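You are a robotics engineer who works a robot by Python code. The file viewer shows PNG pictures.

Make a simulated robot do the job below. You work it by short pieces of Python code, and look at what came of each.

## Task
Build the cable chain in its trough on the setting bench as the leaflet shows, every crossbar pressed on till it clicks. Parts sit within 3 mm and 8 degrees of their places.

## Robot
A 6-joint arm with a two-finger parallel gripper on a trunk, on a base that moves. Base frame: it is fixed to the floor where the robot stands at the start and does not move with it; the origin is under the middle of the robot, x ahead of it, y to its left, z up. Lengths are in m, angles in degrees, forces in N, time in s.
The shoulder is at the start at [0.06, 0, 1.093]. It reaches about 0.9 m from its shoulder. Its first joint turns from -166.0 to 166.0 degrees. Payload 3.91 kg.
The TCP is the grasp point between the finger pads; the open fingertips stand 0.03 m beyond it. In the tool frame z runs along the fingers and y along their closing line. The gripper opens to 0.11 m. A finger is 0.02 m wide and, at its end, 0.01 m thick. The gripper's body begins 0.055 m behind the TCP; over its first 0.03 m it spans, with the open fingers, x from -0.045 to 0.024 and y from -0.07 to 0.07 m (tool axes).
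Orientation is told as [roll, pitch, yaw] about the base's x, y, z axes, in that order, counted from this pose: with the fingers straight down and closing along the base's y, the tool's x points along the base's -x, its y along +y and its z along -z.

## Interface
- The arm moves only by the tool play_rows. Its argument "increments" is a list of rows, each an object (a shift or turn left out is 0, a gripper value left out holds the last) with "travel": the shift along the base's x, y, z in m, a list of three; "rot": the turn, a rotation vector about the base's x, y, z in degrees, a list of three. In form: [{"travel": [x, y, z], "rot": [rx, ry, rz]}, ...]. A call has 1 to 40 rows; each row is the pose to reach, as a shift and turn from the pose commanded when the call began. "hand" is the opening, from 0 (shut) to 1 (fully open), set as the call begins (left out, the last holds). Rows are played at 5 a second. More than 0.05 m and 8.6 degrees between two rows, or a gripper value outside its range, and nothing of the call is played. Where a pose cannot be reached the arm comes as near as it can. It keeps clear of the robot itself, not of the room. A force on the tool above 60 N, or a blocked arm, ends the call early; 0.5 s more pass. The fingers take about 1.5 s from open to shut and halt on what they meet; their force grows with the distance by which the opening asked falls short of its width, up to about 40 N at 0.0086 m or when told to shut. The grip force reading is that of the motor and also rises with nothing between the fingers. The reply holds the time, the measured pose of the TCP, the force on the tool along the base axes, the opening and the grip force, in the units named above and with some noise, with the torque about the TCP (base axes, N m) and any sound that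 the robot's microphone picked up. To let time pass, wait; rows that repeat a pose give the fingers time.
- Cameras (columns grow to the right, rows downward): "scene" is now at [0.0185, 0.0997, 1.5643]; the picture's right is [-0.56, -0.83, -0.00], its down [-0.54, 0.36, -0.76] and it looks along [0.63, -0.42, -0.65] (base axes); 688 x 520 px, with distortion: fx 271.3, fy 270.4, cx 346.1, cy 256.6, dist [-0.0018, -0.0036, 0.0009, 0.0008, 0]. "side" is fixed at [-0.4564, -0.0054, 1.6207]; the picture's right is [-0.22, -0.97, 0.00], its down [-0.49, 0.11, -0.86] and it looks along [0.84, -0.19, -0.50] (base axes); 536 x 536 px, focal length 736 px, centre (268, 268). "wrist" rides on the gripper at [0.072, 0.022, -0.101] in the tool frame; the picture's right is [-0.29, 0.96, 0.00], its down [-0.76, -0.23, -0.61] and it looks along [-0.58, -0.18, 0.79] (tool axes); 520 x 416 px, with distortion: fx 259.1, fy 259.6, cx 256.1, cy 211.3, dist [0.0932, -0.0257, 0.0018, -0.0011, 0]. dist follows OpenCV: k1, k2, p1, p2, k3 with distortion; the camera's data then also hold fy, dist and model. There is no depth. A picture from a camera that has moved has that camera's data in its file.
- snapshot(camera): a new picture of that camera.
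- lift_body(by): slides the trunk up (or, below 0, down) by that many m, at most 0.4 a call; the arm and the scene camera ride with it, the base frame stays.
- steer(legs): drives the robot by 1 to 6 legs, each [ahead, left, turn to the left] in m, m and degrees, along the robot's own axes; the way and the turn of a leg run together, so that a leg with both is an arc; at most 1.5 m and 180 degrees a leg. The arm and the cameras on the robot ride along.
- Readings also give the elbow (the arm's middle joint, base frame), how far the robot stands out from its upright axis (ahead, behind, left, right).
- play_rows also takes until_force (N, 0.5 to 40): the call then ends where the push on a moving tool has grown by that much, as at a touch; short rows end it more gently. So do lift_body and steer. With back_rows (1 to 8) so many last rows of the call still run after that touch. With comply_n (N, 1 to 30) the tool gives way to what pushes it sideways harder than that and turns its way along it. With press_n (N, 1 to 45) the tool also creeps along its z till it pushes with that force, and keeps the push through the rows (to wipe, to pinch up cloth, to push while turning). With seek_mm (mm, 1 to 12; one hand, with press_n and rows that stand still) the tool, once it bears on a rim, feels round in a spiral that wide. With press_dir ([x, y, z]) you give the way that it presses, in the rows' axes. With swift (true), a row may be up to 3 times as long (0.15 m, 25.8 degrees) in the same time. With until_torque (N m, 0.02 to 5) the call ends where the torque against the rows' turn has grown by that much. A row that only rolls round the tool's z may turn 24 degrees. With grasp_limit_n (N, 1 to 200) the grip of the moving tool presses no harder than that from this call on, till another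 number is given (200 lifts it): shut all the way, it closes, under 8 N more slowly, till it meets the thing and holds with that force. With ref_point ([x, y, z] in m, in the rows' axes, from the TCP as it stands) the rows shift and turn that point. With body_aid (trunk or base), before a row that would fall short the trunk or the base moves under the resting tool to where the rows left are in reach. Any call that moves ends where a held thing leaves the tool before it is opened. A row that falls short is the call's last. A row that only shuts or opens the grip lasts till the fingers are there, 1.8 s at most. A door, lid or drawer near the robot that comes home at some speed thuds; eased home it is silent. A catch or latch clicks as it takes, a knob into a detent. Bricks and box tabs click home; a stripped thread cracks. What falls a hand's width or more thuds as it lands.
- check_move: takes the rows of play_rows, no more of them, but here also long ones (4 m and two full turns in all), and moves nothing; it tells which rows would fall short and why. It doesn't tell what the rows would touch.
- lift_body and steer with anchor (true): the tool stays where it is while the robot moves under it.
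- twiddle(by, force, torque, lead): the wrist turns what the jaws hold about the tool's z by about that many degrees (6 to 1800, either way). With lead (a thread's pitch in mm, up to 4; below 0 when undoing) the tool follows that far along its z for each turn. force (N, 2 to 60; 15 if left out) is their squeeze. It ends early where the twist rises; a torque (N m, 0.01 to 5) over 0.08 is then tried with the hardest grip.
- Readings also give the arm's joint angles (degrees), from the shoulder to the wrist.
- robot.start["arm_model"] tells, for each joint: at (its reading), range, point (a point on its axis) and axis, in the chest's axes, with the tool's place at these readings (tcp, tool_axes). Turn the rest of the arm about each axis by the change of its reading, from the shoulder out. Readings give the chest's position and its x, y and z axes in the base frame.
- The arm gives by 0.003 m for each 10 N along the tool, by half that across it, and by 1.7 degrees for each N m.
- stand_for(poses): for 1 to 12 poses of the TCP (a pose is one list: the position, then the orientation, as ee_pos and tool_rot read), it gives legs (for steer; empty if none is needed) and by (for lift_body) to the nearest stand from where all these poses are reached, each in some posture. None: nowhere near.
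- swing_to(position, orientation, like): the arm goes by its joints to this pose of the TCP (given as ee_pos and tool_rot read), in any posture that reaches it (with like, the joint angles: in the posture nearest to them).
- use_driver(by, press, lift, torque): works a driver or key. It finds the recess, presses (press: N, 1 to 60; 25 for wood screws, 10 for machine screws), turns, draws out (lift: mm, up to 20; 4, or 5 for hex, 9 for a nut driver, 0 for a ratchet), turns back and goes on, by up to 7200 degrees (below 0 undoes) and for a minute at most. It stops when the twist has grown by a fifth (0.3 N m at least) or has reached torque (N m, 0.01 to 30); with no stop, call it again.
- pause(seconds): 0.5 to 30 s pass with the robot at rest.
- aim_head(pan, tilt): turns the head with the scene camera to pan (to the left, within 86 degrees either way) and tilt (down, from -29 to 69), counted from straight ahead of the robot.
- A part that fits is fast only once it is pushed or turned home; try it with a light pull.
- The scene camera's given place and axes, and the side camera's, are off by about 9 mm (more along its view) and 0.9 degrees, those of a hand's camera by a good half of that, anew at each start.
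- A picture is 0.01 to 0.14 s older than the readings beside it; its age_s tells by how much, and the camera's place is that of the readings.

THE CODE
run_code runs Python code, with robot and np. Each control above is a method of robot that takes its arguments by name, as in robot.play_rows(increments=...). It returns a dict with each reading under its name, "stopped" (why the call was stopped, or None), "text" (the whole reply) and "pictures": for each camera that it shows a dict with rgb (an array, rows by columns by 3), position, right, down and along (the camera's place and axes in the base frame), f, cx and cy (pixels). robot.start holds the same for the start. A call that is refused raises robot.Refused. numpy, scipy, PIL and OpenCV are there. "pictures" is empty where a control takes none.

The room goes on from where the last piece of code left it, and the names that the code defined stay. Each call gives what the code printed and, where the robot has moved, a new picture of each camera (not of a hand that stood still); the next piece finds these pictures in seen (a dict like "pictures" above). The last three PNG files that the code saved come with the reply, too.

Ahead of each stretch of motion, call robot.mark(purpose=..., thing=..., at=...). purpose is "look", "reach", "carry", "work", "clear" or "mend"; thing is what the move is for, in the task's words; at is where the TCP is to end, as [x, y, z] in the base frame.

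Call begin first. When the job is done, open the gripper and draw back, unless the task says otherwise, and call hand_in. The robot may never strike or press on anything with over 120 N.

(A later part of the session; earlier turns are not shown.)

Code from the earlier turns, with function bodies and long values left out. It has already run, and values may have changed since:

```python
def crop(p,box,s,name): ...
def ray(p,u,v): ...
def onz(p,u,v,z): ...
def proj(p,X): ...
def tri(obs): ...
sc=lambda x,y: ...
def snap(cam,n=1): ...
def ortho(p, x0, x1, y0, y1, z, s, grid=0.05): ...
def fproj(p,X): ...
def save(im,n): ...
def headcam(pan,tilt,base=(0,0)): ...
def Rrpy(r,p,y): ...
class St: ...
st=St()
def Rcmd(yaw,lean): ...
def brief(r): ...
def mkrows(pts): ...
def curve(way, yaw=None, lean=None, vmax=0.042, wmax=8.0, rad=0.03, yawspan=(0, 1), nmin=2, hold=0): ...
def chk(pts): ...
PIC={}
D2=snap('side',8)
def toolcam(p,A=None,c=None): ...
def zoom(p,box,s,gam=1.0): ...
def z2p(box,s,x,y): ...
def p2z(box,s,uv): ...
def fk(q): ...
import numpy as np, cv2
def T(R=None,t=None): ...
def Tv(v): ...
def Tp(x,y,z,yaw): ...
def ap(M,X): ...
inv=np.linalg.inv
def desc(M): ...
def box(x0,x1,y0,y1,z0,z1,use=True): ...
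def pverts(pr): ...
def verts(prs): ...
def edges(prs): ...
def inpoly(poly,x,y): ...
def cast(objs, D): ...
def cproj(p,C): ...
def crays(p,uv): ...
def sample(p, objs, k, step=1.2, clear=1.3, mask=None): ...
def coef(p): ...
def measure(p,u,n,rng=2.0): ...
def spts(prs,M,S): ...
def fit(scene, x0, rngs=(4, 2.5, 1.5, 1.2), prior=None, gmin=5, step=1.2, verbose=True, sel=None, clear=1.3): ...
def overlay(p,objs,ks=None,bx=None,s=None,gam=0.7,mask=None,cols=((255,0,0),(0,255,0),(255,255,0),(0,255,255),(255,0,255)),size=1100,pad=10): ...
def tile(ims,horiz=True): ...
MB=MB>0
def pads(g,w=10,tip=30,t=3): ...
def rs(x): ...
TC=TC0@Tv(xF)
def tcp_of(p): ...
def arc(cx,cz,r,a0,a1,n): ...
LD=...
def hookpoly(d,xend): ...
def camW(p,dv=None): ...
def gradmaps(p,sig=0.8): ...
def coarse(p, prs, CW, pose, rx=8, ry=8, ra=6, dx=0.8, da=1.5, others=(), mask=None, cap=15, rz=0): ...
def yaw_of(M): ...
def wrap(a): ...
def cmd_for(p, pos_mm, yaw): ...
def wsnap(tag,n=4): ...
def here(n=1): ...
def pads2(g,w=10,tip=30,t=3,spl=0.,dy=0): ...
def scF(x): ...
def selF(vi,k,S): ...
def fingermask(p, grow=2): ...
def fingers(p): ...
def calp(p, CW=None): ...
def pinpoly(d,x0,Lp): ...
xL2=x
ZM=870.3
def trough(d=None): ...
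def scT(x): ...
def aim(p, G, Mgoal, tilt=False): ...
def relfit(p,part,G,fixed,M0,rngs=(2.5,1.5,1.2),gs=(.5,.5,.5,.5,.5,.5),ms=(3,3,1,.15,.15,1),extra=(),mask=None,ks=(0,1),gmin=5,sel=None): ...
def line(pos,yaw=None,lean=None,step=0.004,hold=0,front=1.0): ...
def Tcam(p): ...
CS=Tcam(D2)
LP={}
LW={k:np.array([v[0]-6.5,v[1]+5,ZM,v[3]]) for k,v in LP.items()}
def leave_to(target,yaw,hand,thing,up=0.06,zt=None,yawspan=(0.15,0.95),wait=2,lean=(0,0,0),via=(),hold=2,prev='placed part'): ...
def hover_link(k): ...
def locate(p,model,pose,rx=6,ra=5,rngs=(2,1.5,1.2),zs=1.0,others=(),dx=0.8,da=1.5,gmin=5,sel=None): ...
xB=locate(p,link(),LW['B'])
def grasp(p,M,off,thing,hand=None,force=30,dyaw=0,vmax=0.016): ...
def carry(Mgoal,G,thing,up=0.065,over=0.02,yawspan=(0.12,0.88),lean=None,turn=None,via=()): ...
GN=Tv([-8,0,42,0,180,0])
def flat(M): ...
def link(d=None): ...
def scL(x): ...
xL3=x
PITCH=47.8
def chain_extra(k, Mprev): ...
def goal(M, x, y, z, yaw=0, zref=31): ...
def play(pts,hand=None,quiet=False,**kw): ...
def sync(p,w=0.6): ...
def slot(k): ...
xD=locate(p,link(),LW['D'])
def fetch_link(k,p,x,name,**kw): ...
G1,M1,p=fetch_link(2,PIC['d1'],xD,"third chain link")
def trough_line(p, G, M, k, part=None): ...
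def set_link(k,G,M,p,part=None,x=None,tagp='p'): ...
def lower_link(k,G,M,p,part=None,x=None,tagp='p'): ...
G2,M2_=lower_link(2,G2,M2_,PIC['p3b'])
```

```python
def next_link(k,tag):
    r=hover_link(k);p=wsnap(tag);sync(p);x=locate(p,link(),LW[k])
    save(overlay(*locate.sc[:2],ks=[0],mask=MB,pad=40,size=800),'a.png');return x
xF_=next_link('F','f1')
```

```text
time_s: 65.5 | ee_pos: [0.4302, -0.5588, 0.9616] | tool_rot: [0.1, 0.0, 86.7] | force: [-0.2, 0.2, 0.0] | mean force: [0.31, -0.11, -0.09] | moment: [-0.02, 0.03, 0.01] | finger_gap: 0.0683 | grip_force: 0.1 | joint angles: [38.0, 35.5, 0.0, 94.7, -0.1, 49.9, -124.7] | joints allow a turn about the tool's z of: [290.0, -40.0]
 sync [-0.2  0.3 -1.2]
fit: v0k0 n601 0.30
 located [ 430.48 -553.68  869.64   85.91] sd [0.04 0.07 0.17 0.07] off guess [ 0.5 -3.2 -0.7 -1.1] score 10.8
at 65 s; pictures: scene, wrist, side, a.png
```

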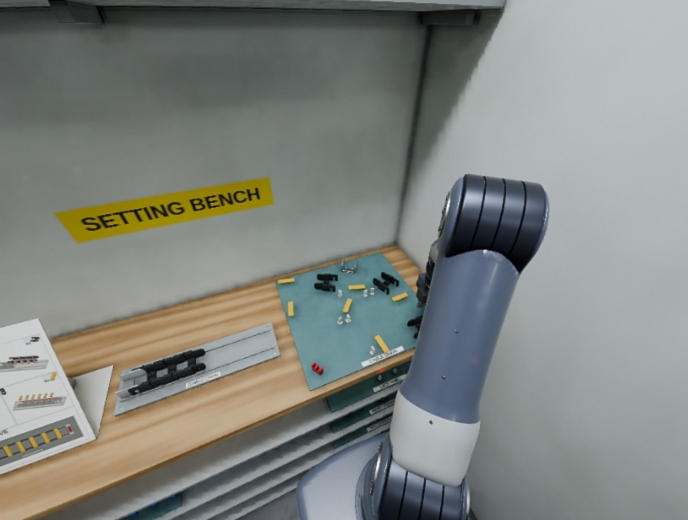

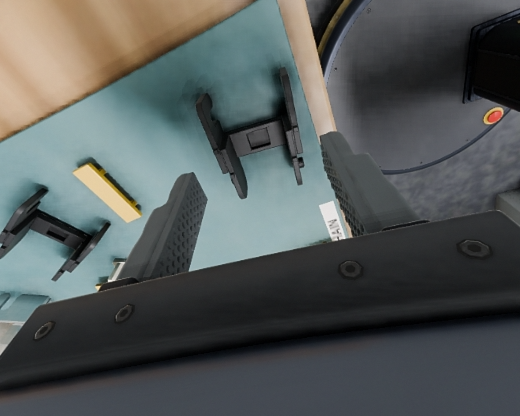

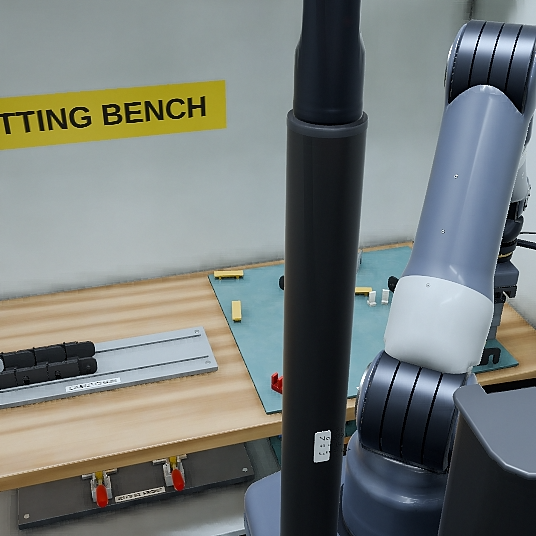

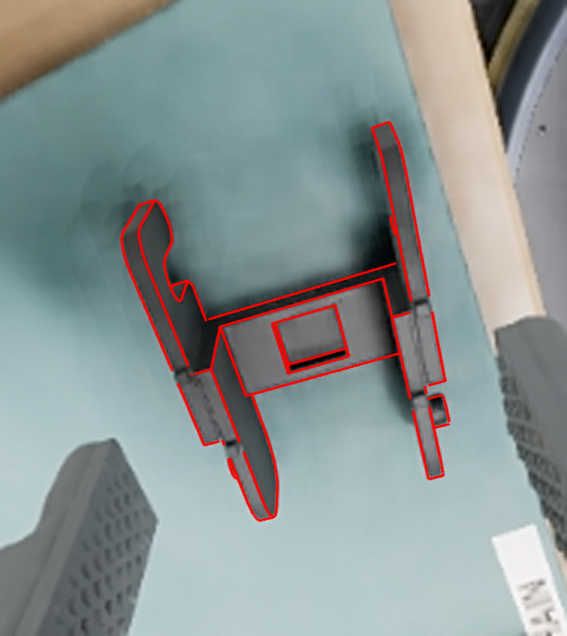

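```python
TR=Tp(526.6,213.6,873.1,-86.5)
G1,M1,p=fetch_link(3,PIC['f1'],xF_,"fourth chain link")
```

```text
time_s: 66.8 | ee_pos: [0.4302, -0.5616, 0.9115] | tool_rot: [-0.3, 0.1, 86.2] | force: [0.1, 0.2, 0.0] | moment: [0.0, -0.02, 0.03] | finger_gap: 0.0683 | grip_force: 0.0 | joint angles: [38.4, 41.7, 0.0, 95.6, 0.1, 42.4, -124.8] | joints allow a turn about the tool's z of: [290.0, -40.0]
time_s: 67.8 | ee_pos: [0.43, -0.5616, 0.9118] | tool_rot: [-0.3, 0.1, 86.2] | force: [0.1, -0.6, 1.6] | mean force: [-0.05, -0.21, 0.71] | moment: [0.01, -0.01, 0.0] | finger_gap: 0.0563 | grip_force: 26.8 | joint angles: [38.4, 41.7, 0.0, 95.6, 0.1, 42.4, -124.8] | joints allow a turn about the tool's z of: [290.0, -40.0]
time_s: 75.9 | ee_pos: [0.5367, 0.0537, 0.9537] | tool_rot: [0.0, 0.1, -86.5] | force: [0.3, 0.3, 0.3] | mean force: [0.09, -0.29, -0.37] | moment: [0.0, 0.0, 0.01] | finger_gap: 0.0563 | grip_force: 27.1 | joint angles: [-38.4, 53.1, 0.0, 63.0, 0.1, 63.8, 124.8] | joints allow a turn about the tool's z of: [40.0, -290.0]
 sync [ 0.2 -0.2 -0.5]
fit: v0k0 n741 0.28 v0k1 n698 0.47
 held [  -7.68    0.32   42.38 -179.65   -0.17  179.94] d [-0.62  0.07  0.22  0.35  0.17  0.06] sd [0.06 0.06 0.1  0.13 0.18 0.06]
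 fixed [534.61  91.69 872.82   0.21  -0.04 -86.65] d [ 1.77  0.56 -0.28  0.21 -0.04 -0.15] sd [0.04 0.06 0.13 0.11 0.13 0.07]
 held in fixed frame [45.86  0.28 38.41  0.18  0.27  0.18]
at 76 s; pictures: scene, wrist, side, a.png
```

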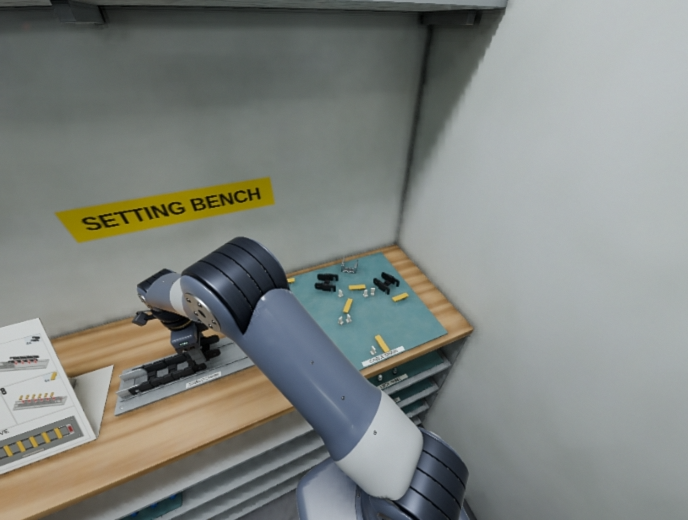

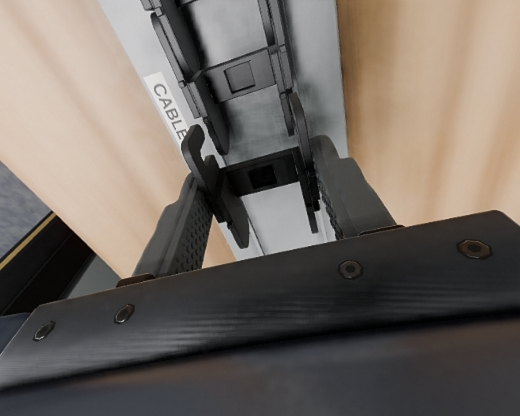

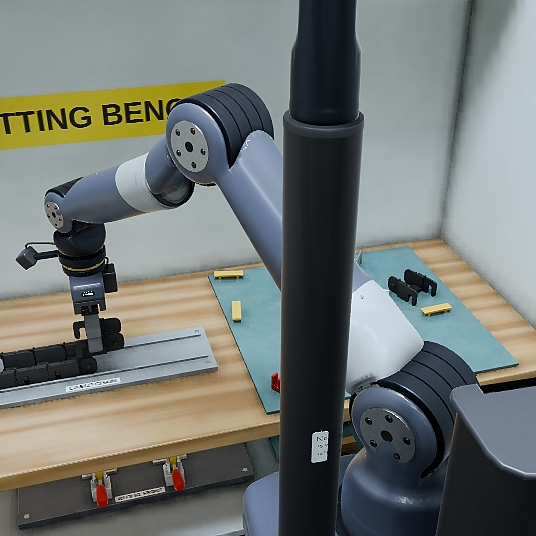

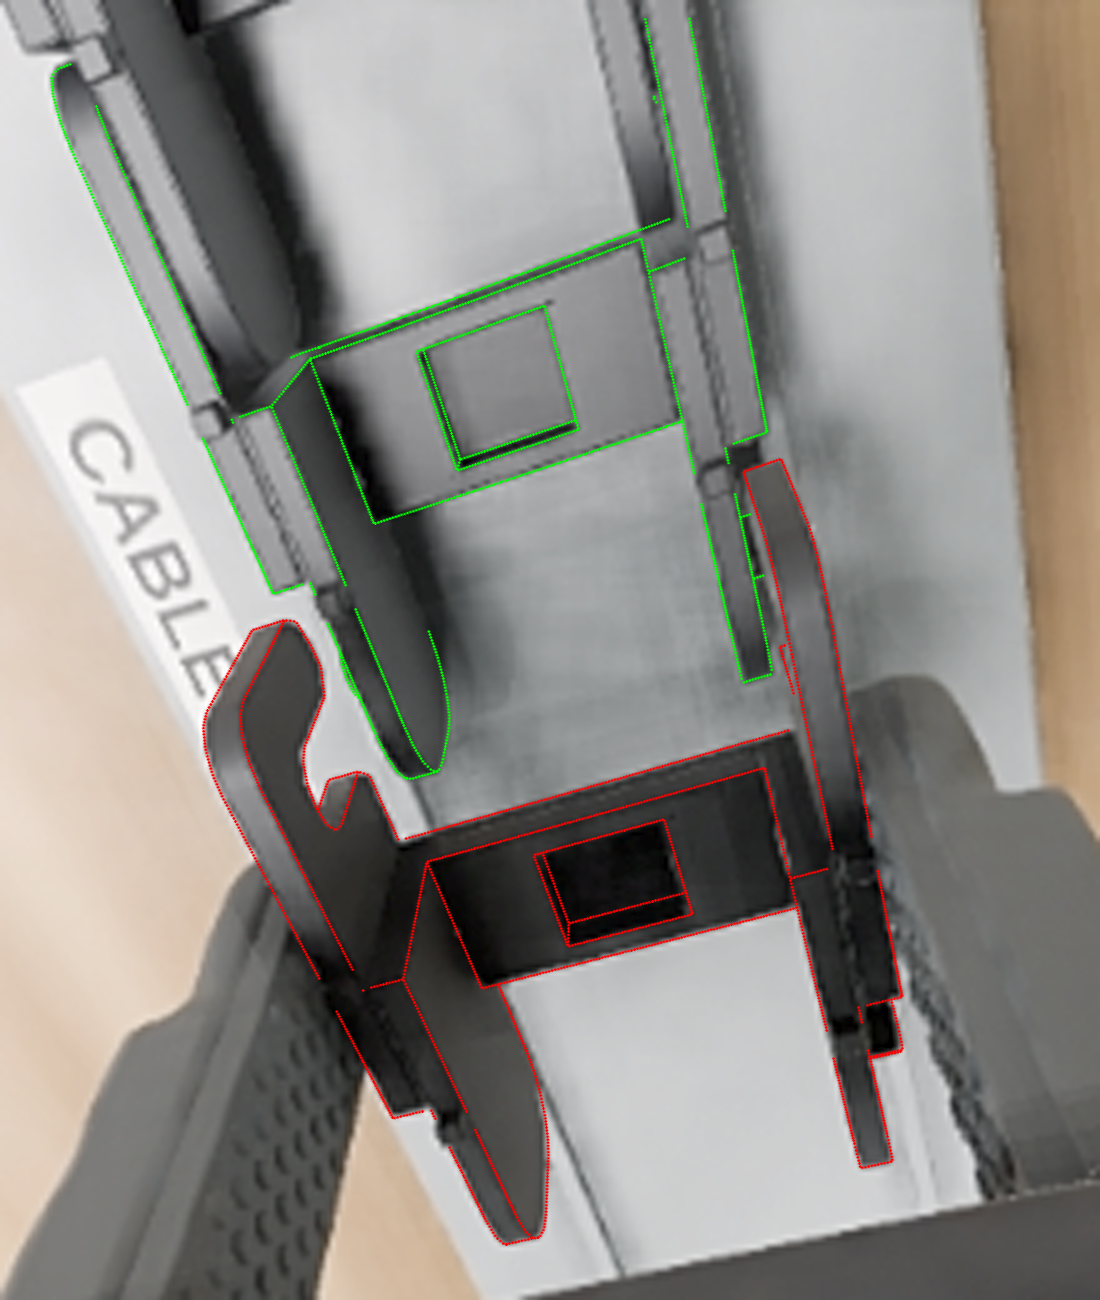

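```python
G2,M2_=lower_link(3,G1,M1,PIC['p4a'])
```

```text
trough in the last link frame: y,z,yaw [0.08 2.09 0.03] sd [0.04 0.11 0.04]
 error [-1.95  0.15 38.44  0.39  0.23  0.16]
shift mm [ -0.01  -1.95 -42.44] turn [-0.25  0.37 -0.16]
time_s: 79.0 | ee_pos: [0.5366, 0.0509, 0.9159] | tool_rot: [-0.1, 0.1, -86.4] | force: [-0.2, 1.5, -0.3] | moment: [0.03, 0.07, 0.03] | finger_gap: 0.0563 | grip_force: 27.4 | joint angles: [-38.2, 56.5, 0.0, 64.1, 0.2, 59.3, 124.4] | joints allow a turn about the tool's z of: [40.0, -290.0] | stopped in row 12: the force on the tool changed by as much as was asked; the commanded pose now lies on the row's line, as far along as the tool got
ENDED: stopped in row 12: the force on the tool | short of aim by [-0.1 -0.8  4.6]
 went down 37.8 of 38.44
fit: v0k0 n610 0.34 v0k1 n917 0.38
 held [  -7.75    0.39   42.4  -179.51   -0.23  179.95] d [ 0.07  0.07 -0.02  0.14  0.05 -0.01] sd [0.07 0.09 0.11 0.17 0.21 0.07]
 fixed [534.64  91.63 873.45   0.22   0.09 -86.6 ] d [-0.06 -0.17  0.24  0.22  0.08 -0.22] sd [0.02 0.05 0.07 0.09 0.09 0.05]
 held in fixed frame [47.93  0.43 -0.2   0.19  0.18  0.21]
at 79 s; pictures: scene, wrist, side, a.png
```

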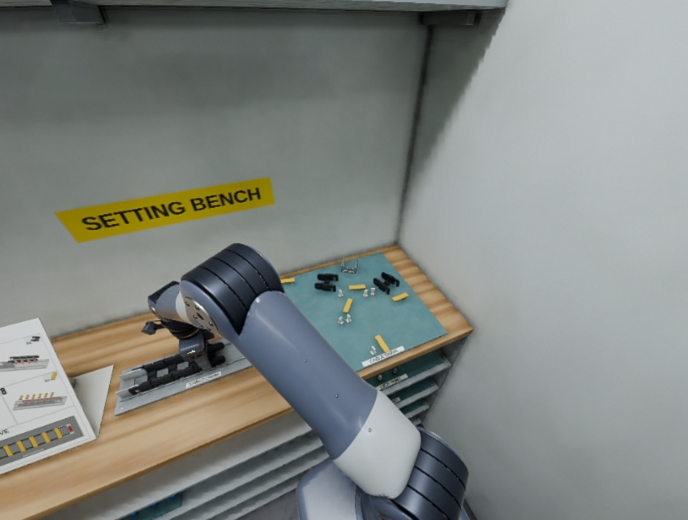

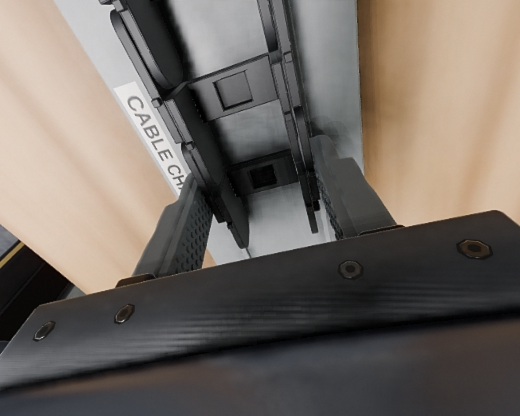

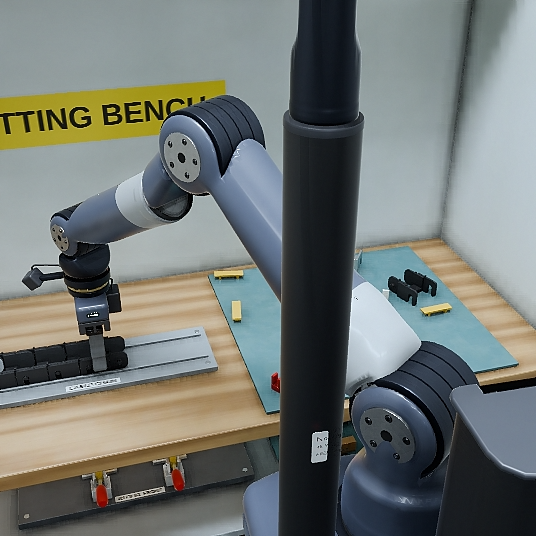

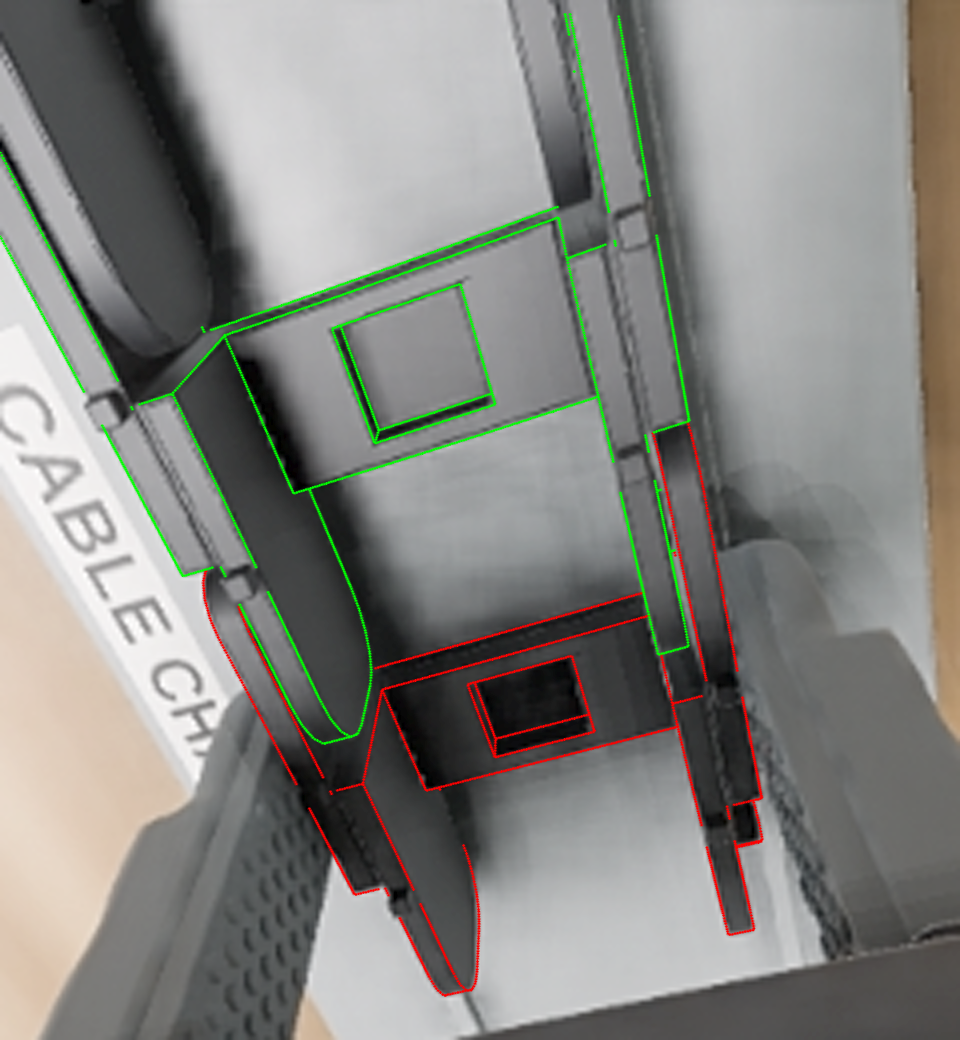

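```python
def lortho(p,Mco,x0,x1,y0,y1,z,s=20,gam=0.7,grid=2,plane='xy'):
    # view of a part's own plane; columns = X, rows = -Y (or -Z)
    xx,yy=np.meshgrid(x0+(np.arange(int((x1-x0)*s))+.5)/s,y1-(np.arange(int((y1-y0)*s))+.5)/s)
    c=np.full(xx.size,z);X={'xy':np.c_[xx.ravel(),yy.ravel(),c],'xz':np.c_[xx.ravel(),c,yy.ravel()],'yz':np.c_[c,xx.ravel(),yy.ravel()]}[plane]
    uv=cproj(p,ap(Mco,X)).astype(np.float32)
    im=cv2.remap(p['rgb'],uv[:,0].reshape(xx.shape),uv[:,1].reshape(xx.shape),cv2.INTER_CUBIC);im=(255*(im/255.)**gam).astype(np.uint8)
    if grid:
        for gx in np.arange(np.ceil(x0/grid)*grid,x1,grid):
            for gy in np.arange(np.ceil(y0/grid)*grid,y1,grid): cv2.circle(im,(int((gx-x0)*s),int((y1-gy)*s)),1,(255,0,255),-1)
        st_=grid*max(1,int(np.ceil(34/(grid*s))))
        for gx in np.arange(np.ceil(x0/st_)*st_,x1,st_): cv2.putText(im,'%g'%gx,(int((gx-x0)*s)-8,11),0,.4,(255,0,255),1)
        for gy in np.arange(np.ceil(y0/st_)*st_,y1,st_): cv2.putText(im,'%g'%gy,(1,int((y1-gy)*s)+4),0,.4,(255,0,255),1)
    return im
ims=[]
for t,x in(('b1',xB),('d1',xD),('f1',xF_)):
    ims.append(lortho(PIC[t],camW(PIC[t])@Tp(*x),8,48,17,32,15.6,s=28))
save(tile(ims,False),'a.png')
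xF2=locate(PIC['d1'],link(),xF_,rx=4,ra=2);xE2=locate(PIC['f1'],link(),LW['E'],rx=6,ra=4)
Mc=camW(PIC['c0'],xL2[7:13])@Tp(xL2[3],xL2[4],xL2[6],xL2[5])@Tv(xL3[:6])
save(tile([lortho(PIC['c0'],Mc,-45,45,-5,40,28,s=13,gam=.5,plane='xz'),lortho(D2,CS@Tp(*LP['F']),-45,45,-5,40,28,s=13,gam=.5,plane='xz')],False),'b.png')
save(tile([overlay(PIC['d1'],[(link(),camW(PIC['d1'])@Tp(*xF2))],size=700),overlay(PIC['f1'],[(link(),camW(PIC['f1'])@Tp(*xE2))],size=700)]),'c.png')
```

```text
fit: v0k0 n613 0.35
 located [ 430.32 -553.69  868.6    85.97] sd [0.03 0.14 0.21 0.08] off guess [-0.2 -0.  -1.   0.1] score 10.9
fit: v0k0 n467 0.23
 located [ 633.23 -531.29  869.01   24.64] sd [0.28 0.11 0.23 0.08] off guess [-1.8 -1.3 -1.3 -0.4] score 12.6
at 79 s; pictures: a.png, b.png, c.png
```

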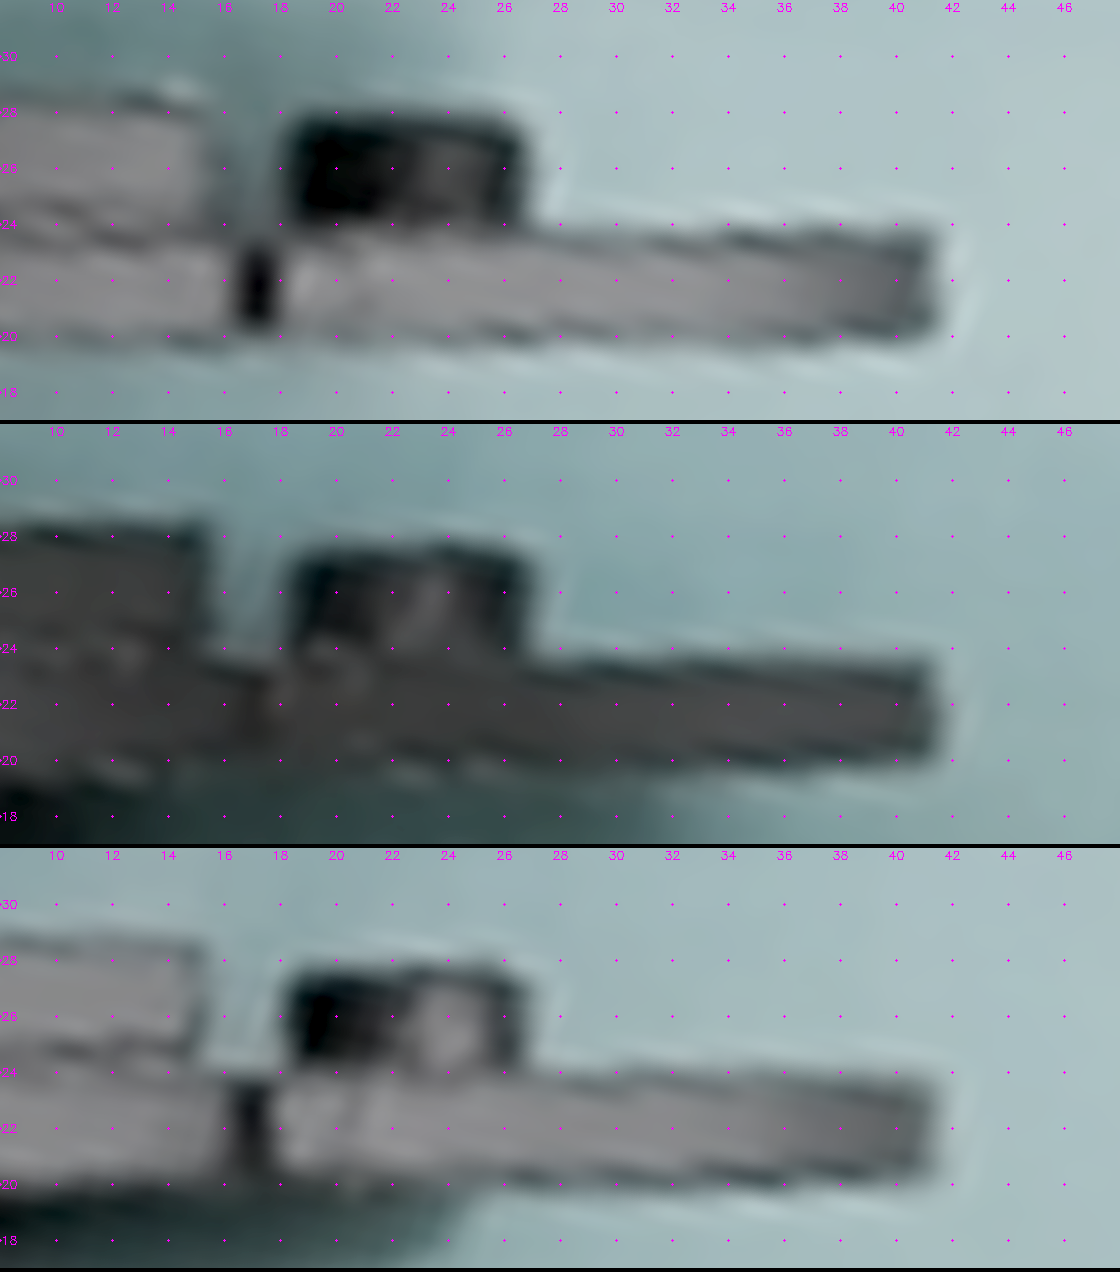

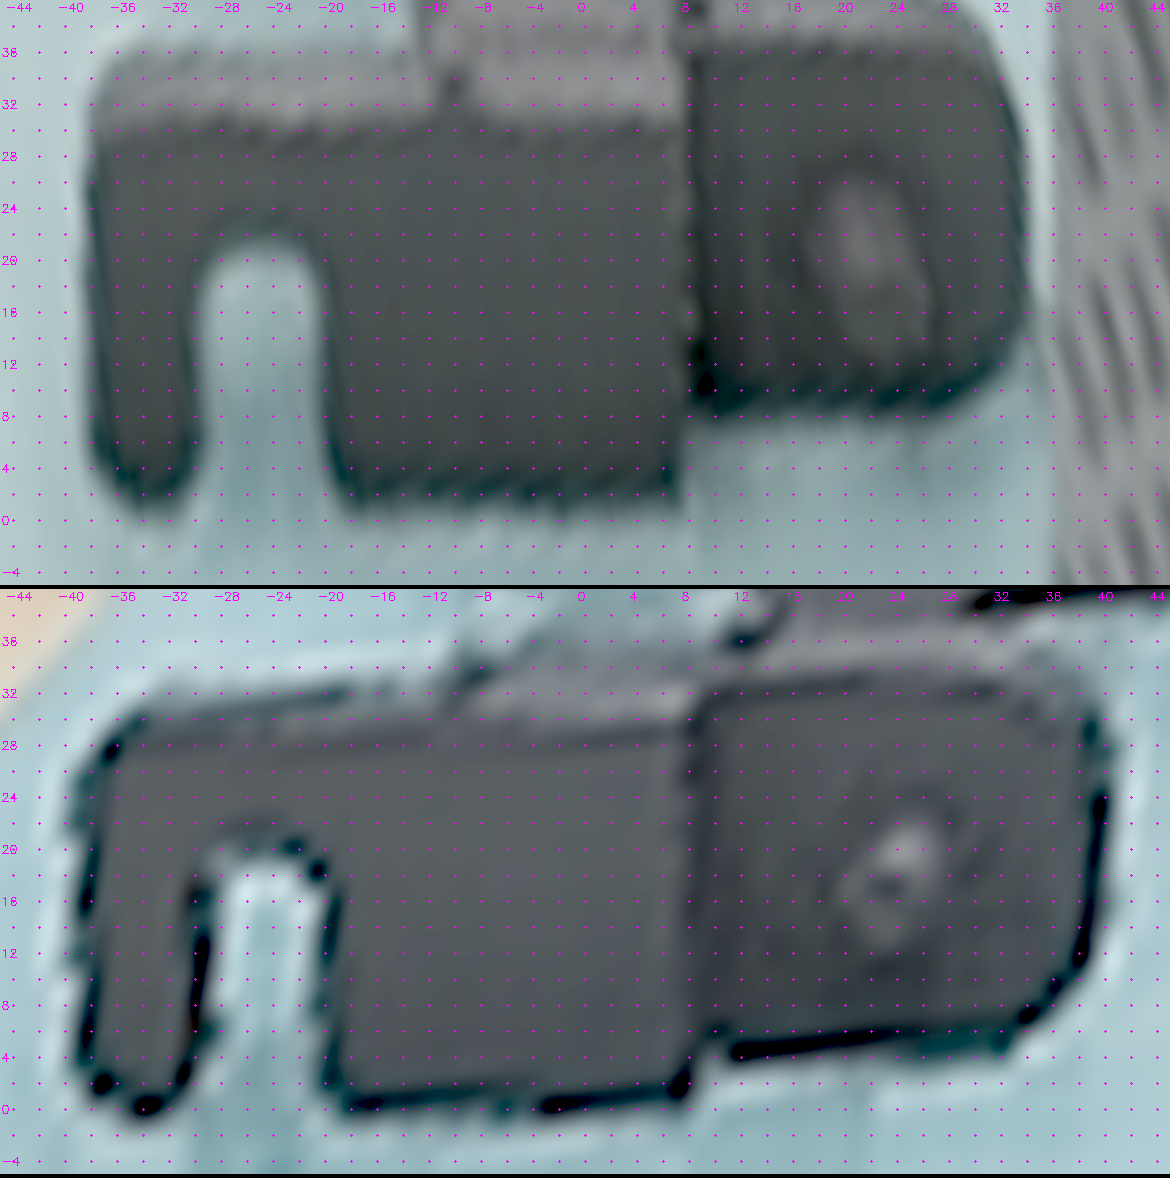

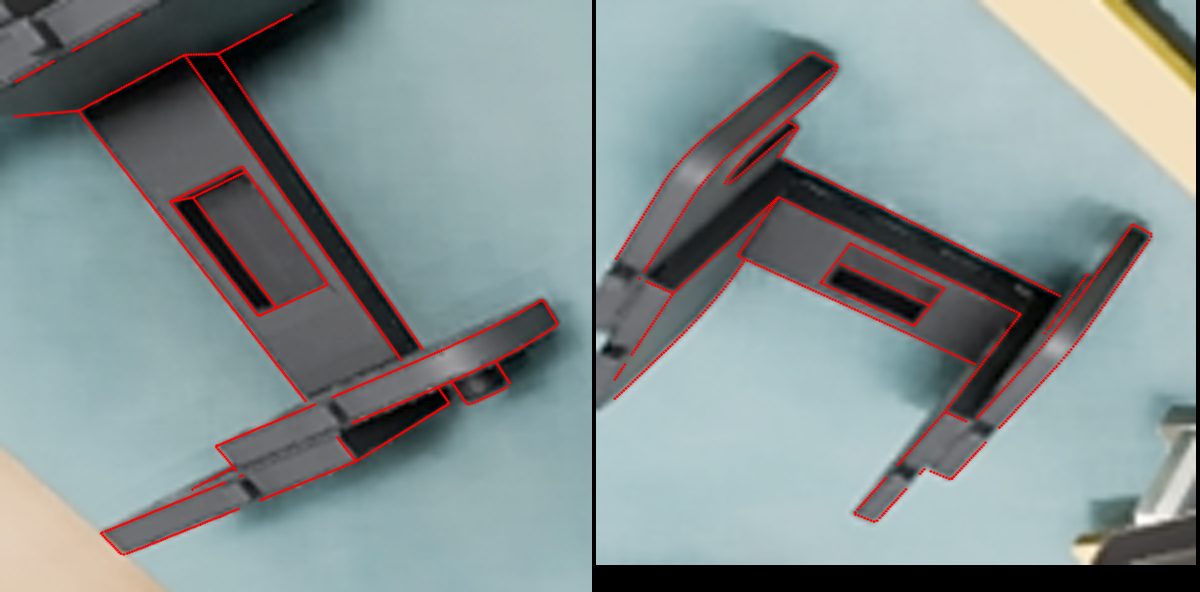

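```python
PITCH=47.5;LD.update(xp=22.65,zp=15.6,pr=3.85)
TR=Tp(527.0,212.4,873.1,-86.5);print(desc(slot(2)),desc(slot(3)))
LW['E']=np.array([633.2,-531.3,ZM,24.6]);ZM=869.7
xE=next_link('E','e1')
```

```text
[534.31  92.82 873.1    0.     0.   -86.5 ] [537.21  45.41 873.1    0.     0.   -86.5 ]
time_s: 85.0 | ee_pos: [0.6273, -0.5358, 0.9621] | tool_rot: [-0.1, 0.4, 24.6] | force: [0.7, -0.1, -0.6] | mean force: [-0.2, 0.02, -0.09] | moment: [-0.02, -0.01, -0.03] | finger_gap: 0.0681 | grip_force: 0.0 | joint angles: [24.0, 55.5, 0.0, 56.8, -0.4, 67.7, -48.5] | joints allow a turn about the tool's z of: [220.0, -120.0]
 sync [ 0.6 -1.4 -1.4]
fit: v0k0 n532 0.22
 located [ 634.39 -531.56  869.13   24.61] sd [0.08 0.04 0.18 0.08] off guess [ 1.2 -0.3 -1.2  0. ] score 8.8
at 85 s; pictures: scene, wrist, side, a.png
```

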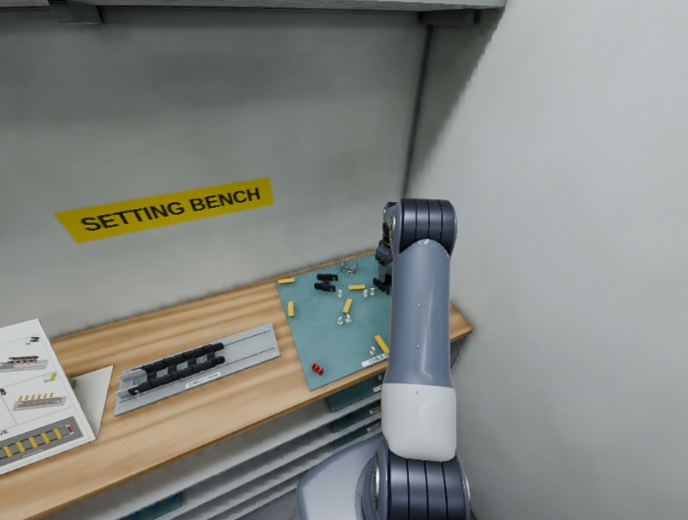

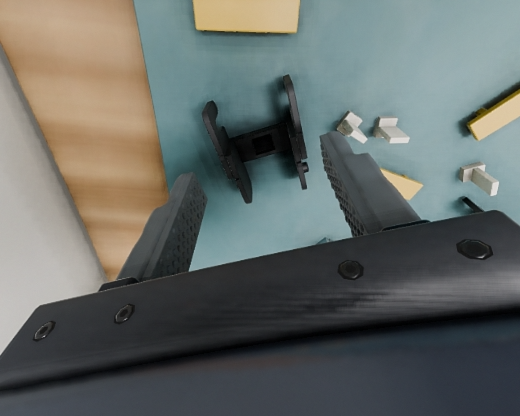

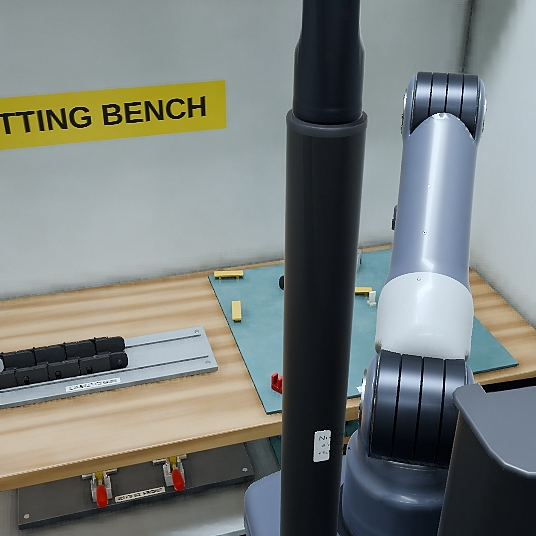

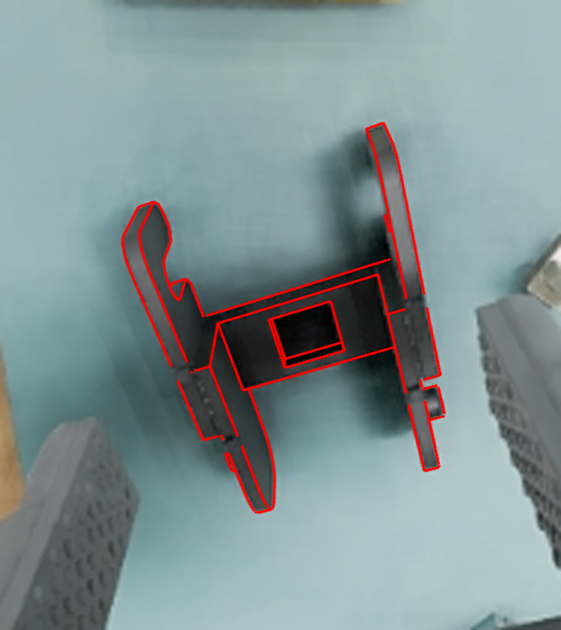

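```python
print(ap(inv(Tp(*xE)),onz(calp(PIC['e1']),350,125,0.875)*1000))
G1,M1,p=fetch_link(4,PIC['e1'],xE,"fifth chain link")
```

```text
[ 5.47940121 62.06608612  5.86710096]
time_s: 86.4 | ee_pos: [0.6262, -0.5352, 0.912] | tool_rot: [-0.1, 0.4, 24.6] | force: [-0.1, -0.6, -0.3] | moment: [0.03, -0.05, 0.0] | finger_gap: 0.0681 | grip_force: 0.0 | joint angles: [23.8, 59.7, 0.0, 58.4, -0.5, 62.0, -48.3] | joints allow a turn about the tool's z of: [220.0, -120.0]
time_s: 87.3 | ee_pos: [0.6261, -0.5355, 0.9122] | tool_rot: [-0.1, 0.6, 24.6] | force: [-0.9, 0.0, -0.6] | mean force: [0.12, 0.28, 0.36] | moment: [0.0, 0.03, 0.02] | finger_gap: 0.0561 | grip_force: 27.8 | joint angles: [23.8, 59.7, 0.0, 58.2, -0.5, 62.3, -48.2] | joints allow a turn about the tool's z of: [220.0, -120.0]
time_s: 93.0 | ee_pos: [0.5384, 0.0066, 0.9536] | tool_rot: [-0.2, 0.2, -86.2] | force: [-0.8, 0.3, 0.0] | mean force: [0.07, 0.22, -0.34] | moment: [0.02, -0.01, -0.02] | finger_gap: 0.0561 | grip_force: 27.6 | joint angles: [-34.3, 49.7, 0.0, 69.7, 0.3, 60.6, 120.3] | joints allow a turn about the tool's z of: [50.0, -290.0]
 sync [-1.   1.  -0.5]
fit: v0k0 n747 0.29 v0k1 n639 0.42
 held [  -9.35    0.22   42.89 -179.81    0.36  179.98] d [ 1.05 -0.03 -0.29  0.19 -0.36  0.02] sd [0.06 0.06 0.1  0.12 0.18 0.06]
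 fixed [537.04  43.89 872.65   0.22  -0.   -86.15] d [ 1.51 -0.26 -0.45  0.22 -0.    0.35] sd [0.05 0.06 0.15 0.12 0.13 0.07]
 held in fixed frame [46.2  -0.66 38.02 -0.16 -0.22 -0.03]
at 93 s; pictures: scene, wrist, side, a.png
```

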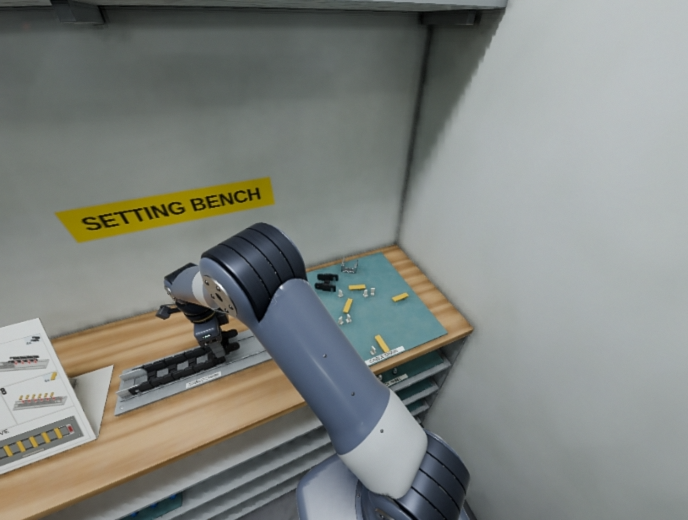

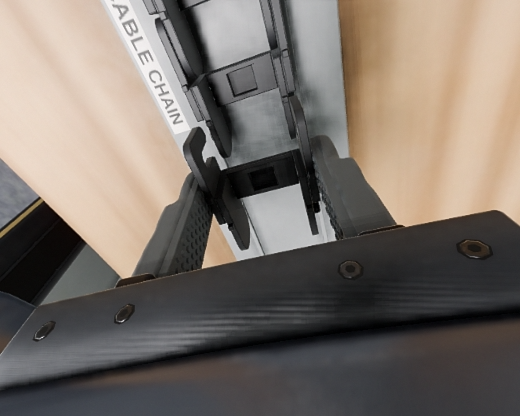

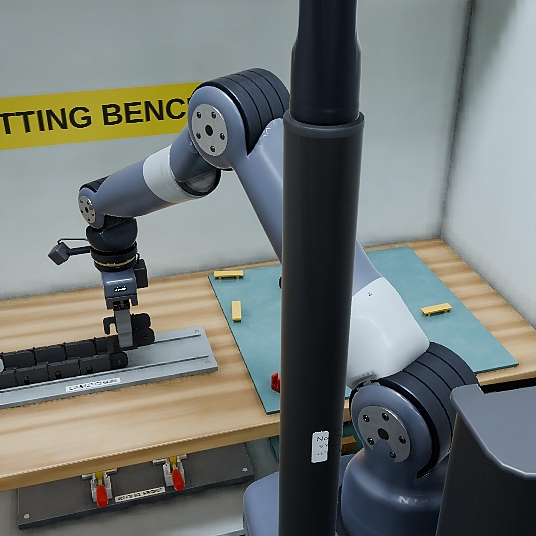

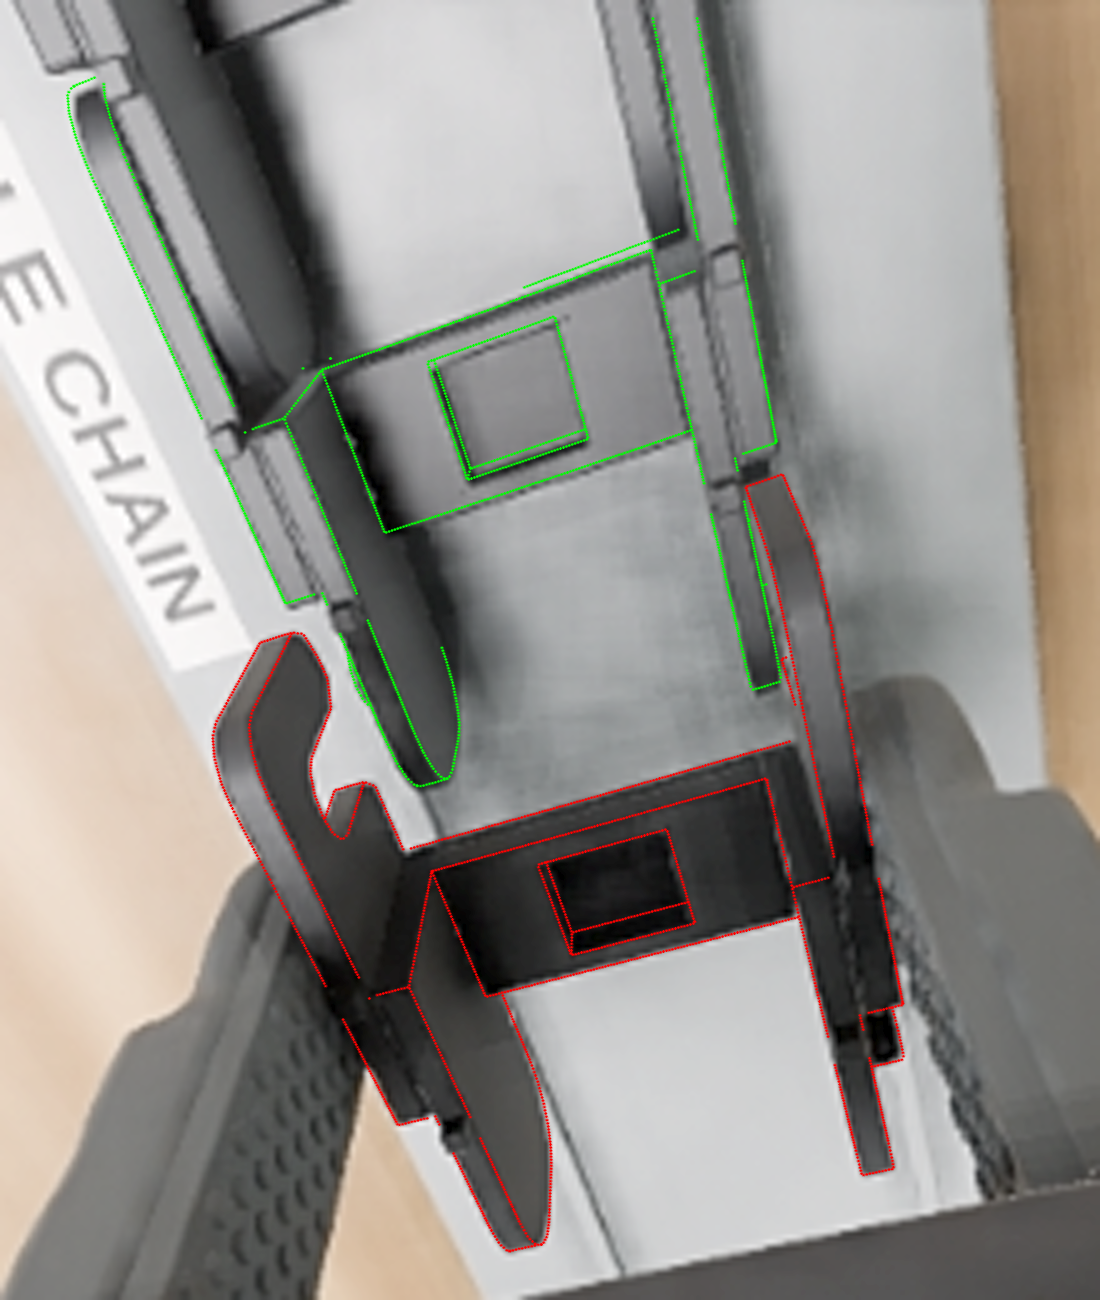

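```python
def fscore(p,objs,k,mask=None,sel=None):
    S=sample(p,objs,k,1.2,1.3,MB if mask is None else mask);d,g=measure(p,S['u'],S['n'],1.5)
    w=np.minimum(g/25,1)*np.exp(-.5*(d/.45)**2)
    if sel is not None: w=w[sel(0,k,S)]
    return w.mean()
def fitfixed(p,model,M0,others,starts=((0,0),(1.2,0),(-1.2,0),(2.4,0),(-2.4,0),(0,1),(0,-1)),ms=(3,3,1,.15,.15,1),sel=None,rngs=(1.8,1.2,1.0),top=3):
    C=camW(p);res=[]
    for sx,sy in starts:
        x,sd=fit(lambda x:[(p,[(model,C@M0@Tv(x))]+others,[0],MB)],[sx,sy,0,0,0,0],rngs=rngs,prior=lambda x:x/np.array(ms)*.6,verbose=False,sel=sel,step=1.5)
        res.append((fscore(p,[(model,C@M0@Tv(x))]+others,0,sel=sel),x))
    res.sort(key=lambda a:-a[0])
    for s,x in res[:top]: print('  score %.3f'%s,x.round(2))
    return M0@Tv(res[0][1])
def refit_prev(k,p,G,M,part=None):
    C=camW(p);part=link() if part is None else part;M=flat(M)
    oth=[(part,inv(TC)@G),fingers(p)]+[(a,C@b) for a,b in chain_extra(k,M)]
    M=fitfixed(p,link(),M,oth);print(' held in fixed frame',desc(inv(M)@tcp_of(p)@G))
    save(overlay(p,[(link(),C@M)]+oth,ks=[1,0],bx=(140,0,360,260),s=5,mask=MB,gam=.7),'a.png');return M
M1=refit_prev(4,PIC['p5a'],G1,M1)
```

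```text
score 0.672 [ 0.89 -0.06 -0.11  0.17  0.07 -0.07]
  score 0.670 [ 0.85 -0.05 -0.06  0.17  0.03 -0.05]
  score 0.533 [ 0.85  0.22 -0.02 -0.    0.01 -0.63]
 held in fixed frame [45.27 -0.58 38.19 -0.11 -0.29  0.03]
at 93 s; pictures: a.png
```

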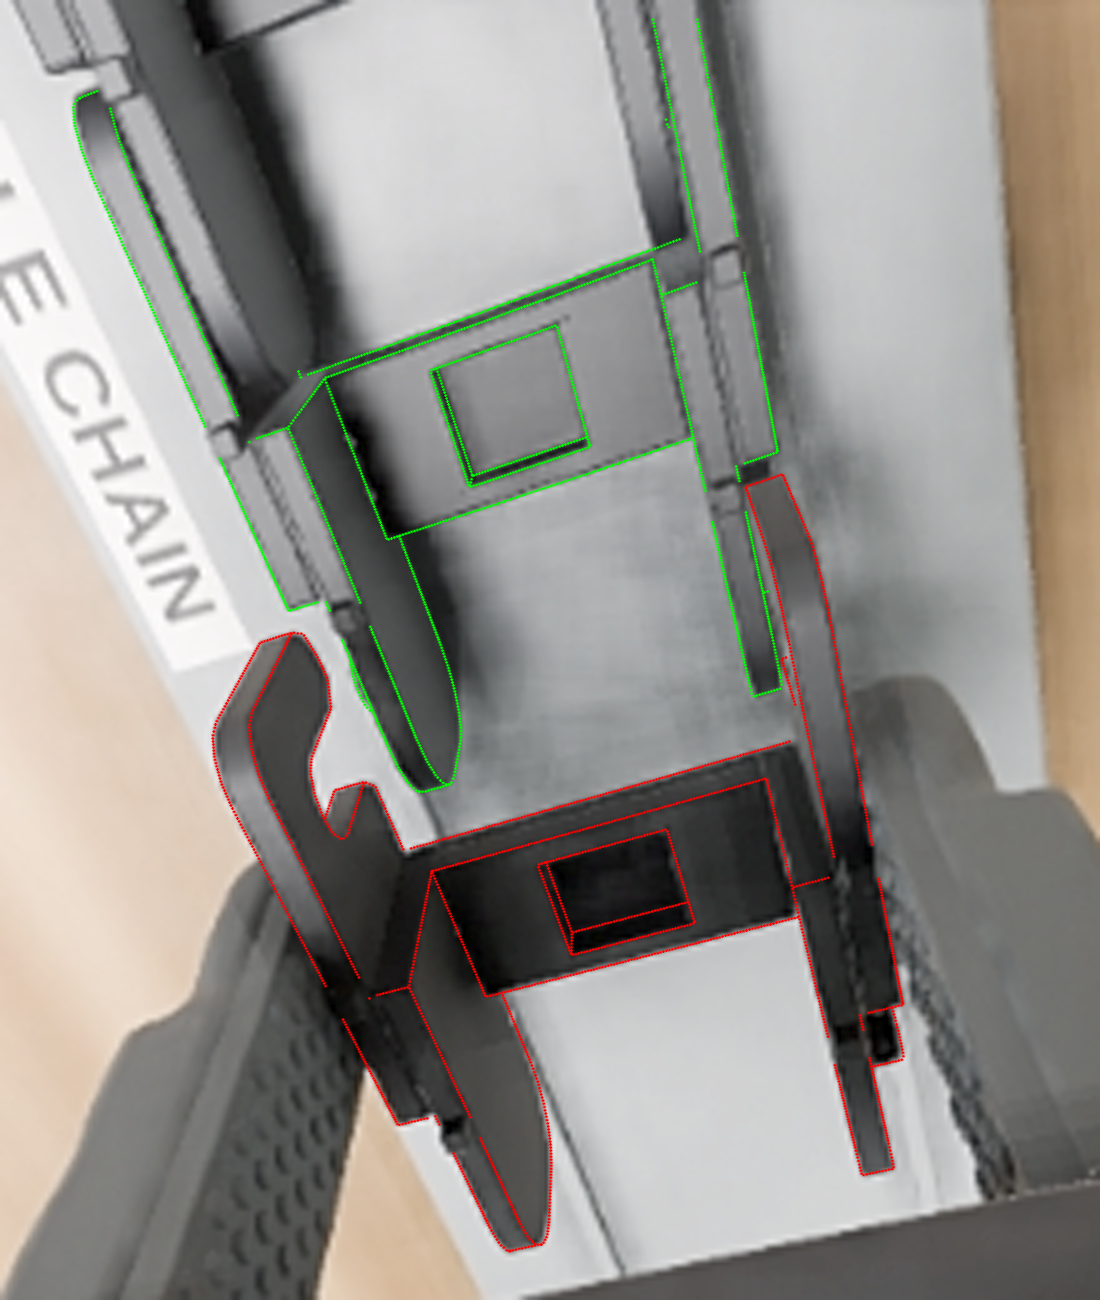

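```python
G2,M2_=lower_link(4,G1,M1,PIC['p5a'])
```

```text
trough in the last link frame: y,z,yaw [ 0.23  2.21 -0.33] sd [0.04 0.11 0.04]
 error [-2.22 -0.56 38.13  0.06 -0.22  0.37]
shift mm [  0.76  -2.18 -42.13] turn [ 0.22  0.07 -0.37]
time_s: 96.1 | ee_pos: [0.5397, 0.0043, 0.9159] | tool_rot: [-0.2, 0.2, -86.6] | force: [-0.5, 1.5, 0.7] | moment: [0.07, 0.02, 0.07] | finger_gap: 0.0561 | grip_force: 26.7 | joint angles: [-34.0, 53.3, 0.0, 70.5, 0.4, 56.2, 120.3] | joints allow a turn about the tool's z of: [50.0, -290.0] | stopped in row 12: the force on the tool changed by as much as was asked; the commanded pose now lies on the row's line, as far along as the tool got
ENDED: stopped in row 12: the force on the tool | short of aim by [ 0.5 -0.1  4.4]
 went down 37.7 of 38.13
fit: v0k0 n606 0.31 v0k1 n927 0.43
 held [  -9.44    0.26   42.93 -179.72    0.31 -179.98] d [ 0.09  0.04 -0.04  0.09  0.06 -0.03] sd [0.08 0.09 0.12 0.17 0.22 0.07]
 fixed [537.59  43.38 872.79   0.23   0.14 -86.75] d [-0.48 -0.    0.22  0.23  0.14 -0.17] sd [0.03 0.05 0.08 0.1  0.09 0.06]
 held in fixed frame [48.06  0.19 -0.15 -0.19 -0.27  0.14]
at 96 s; pictures: scene, wrist, side, a.png
```

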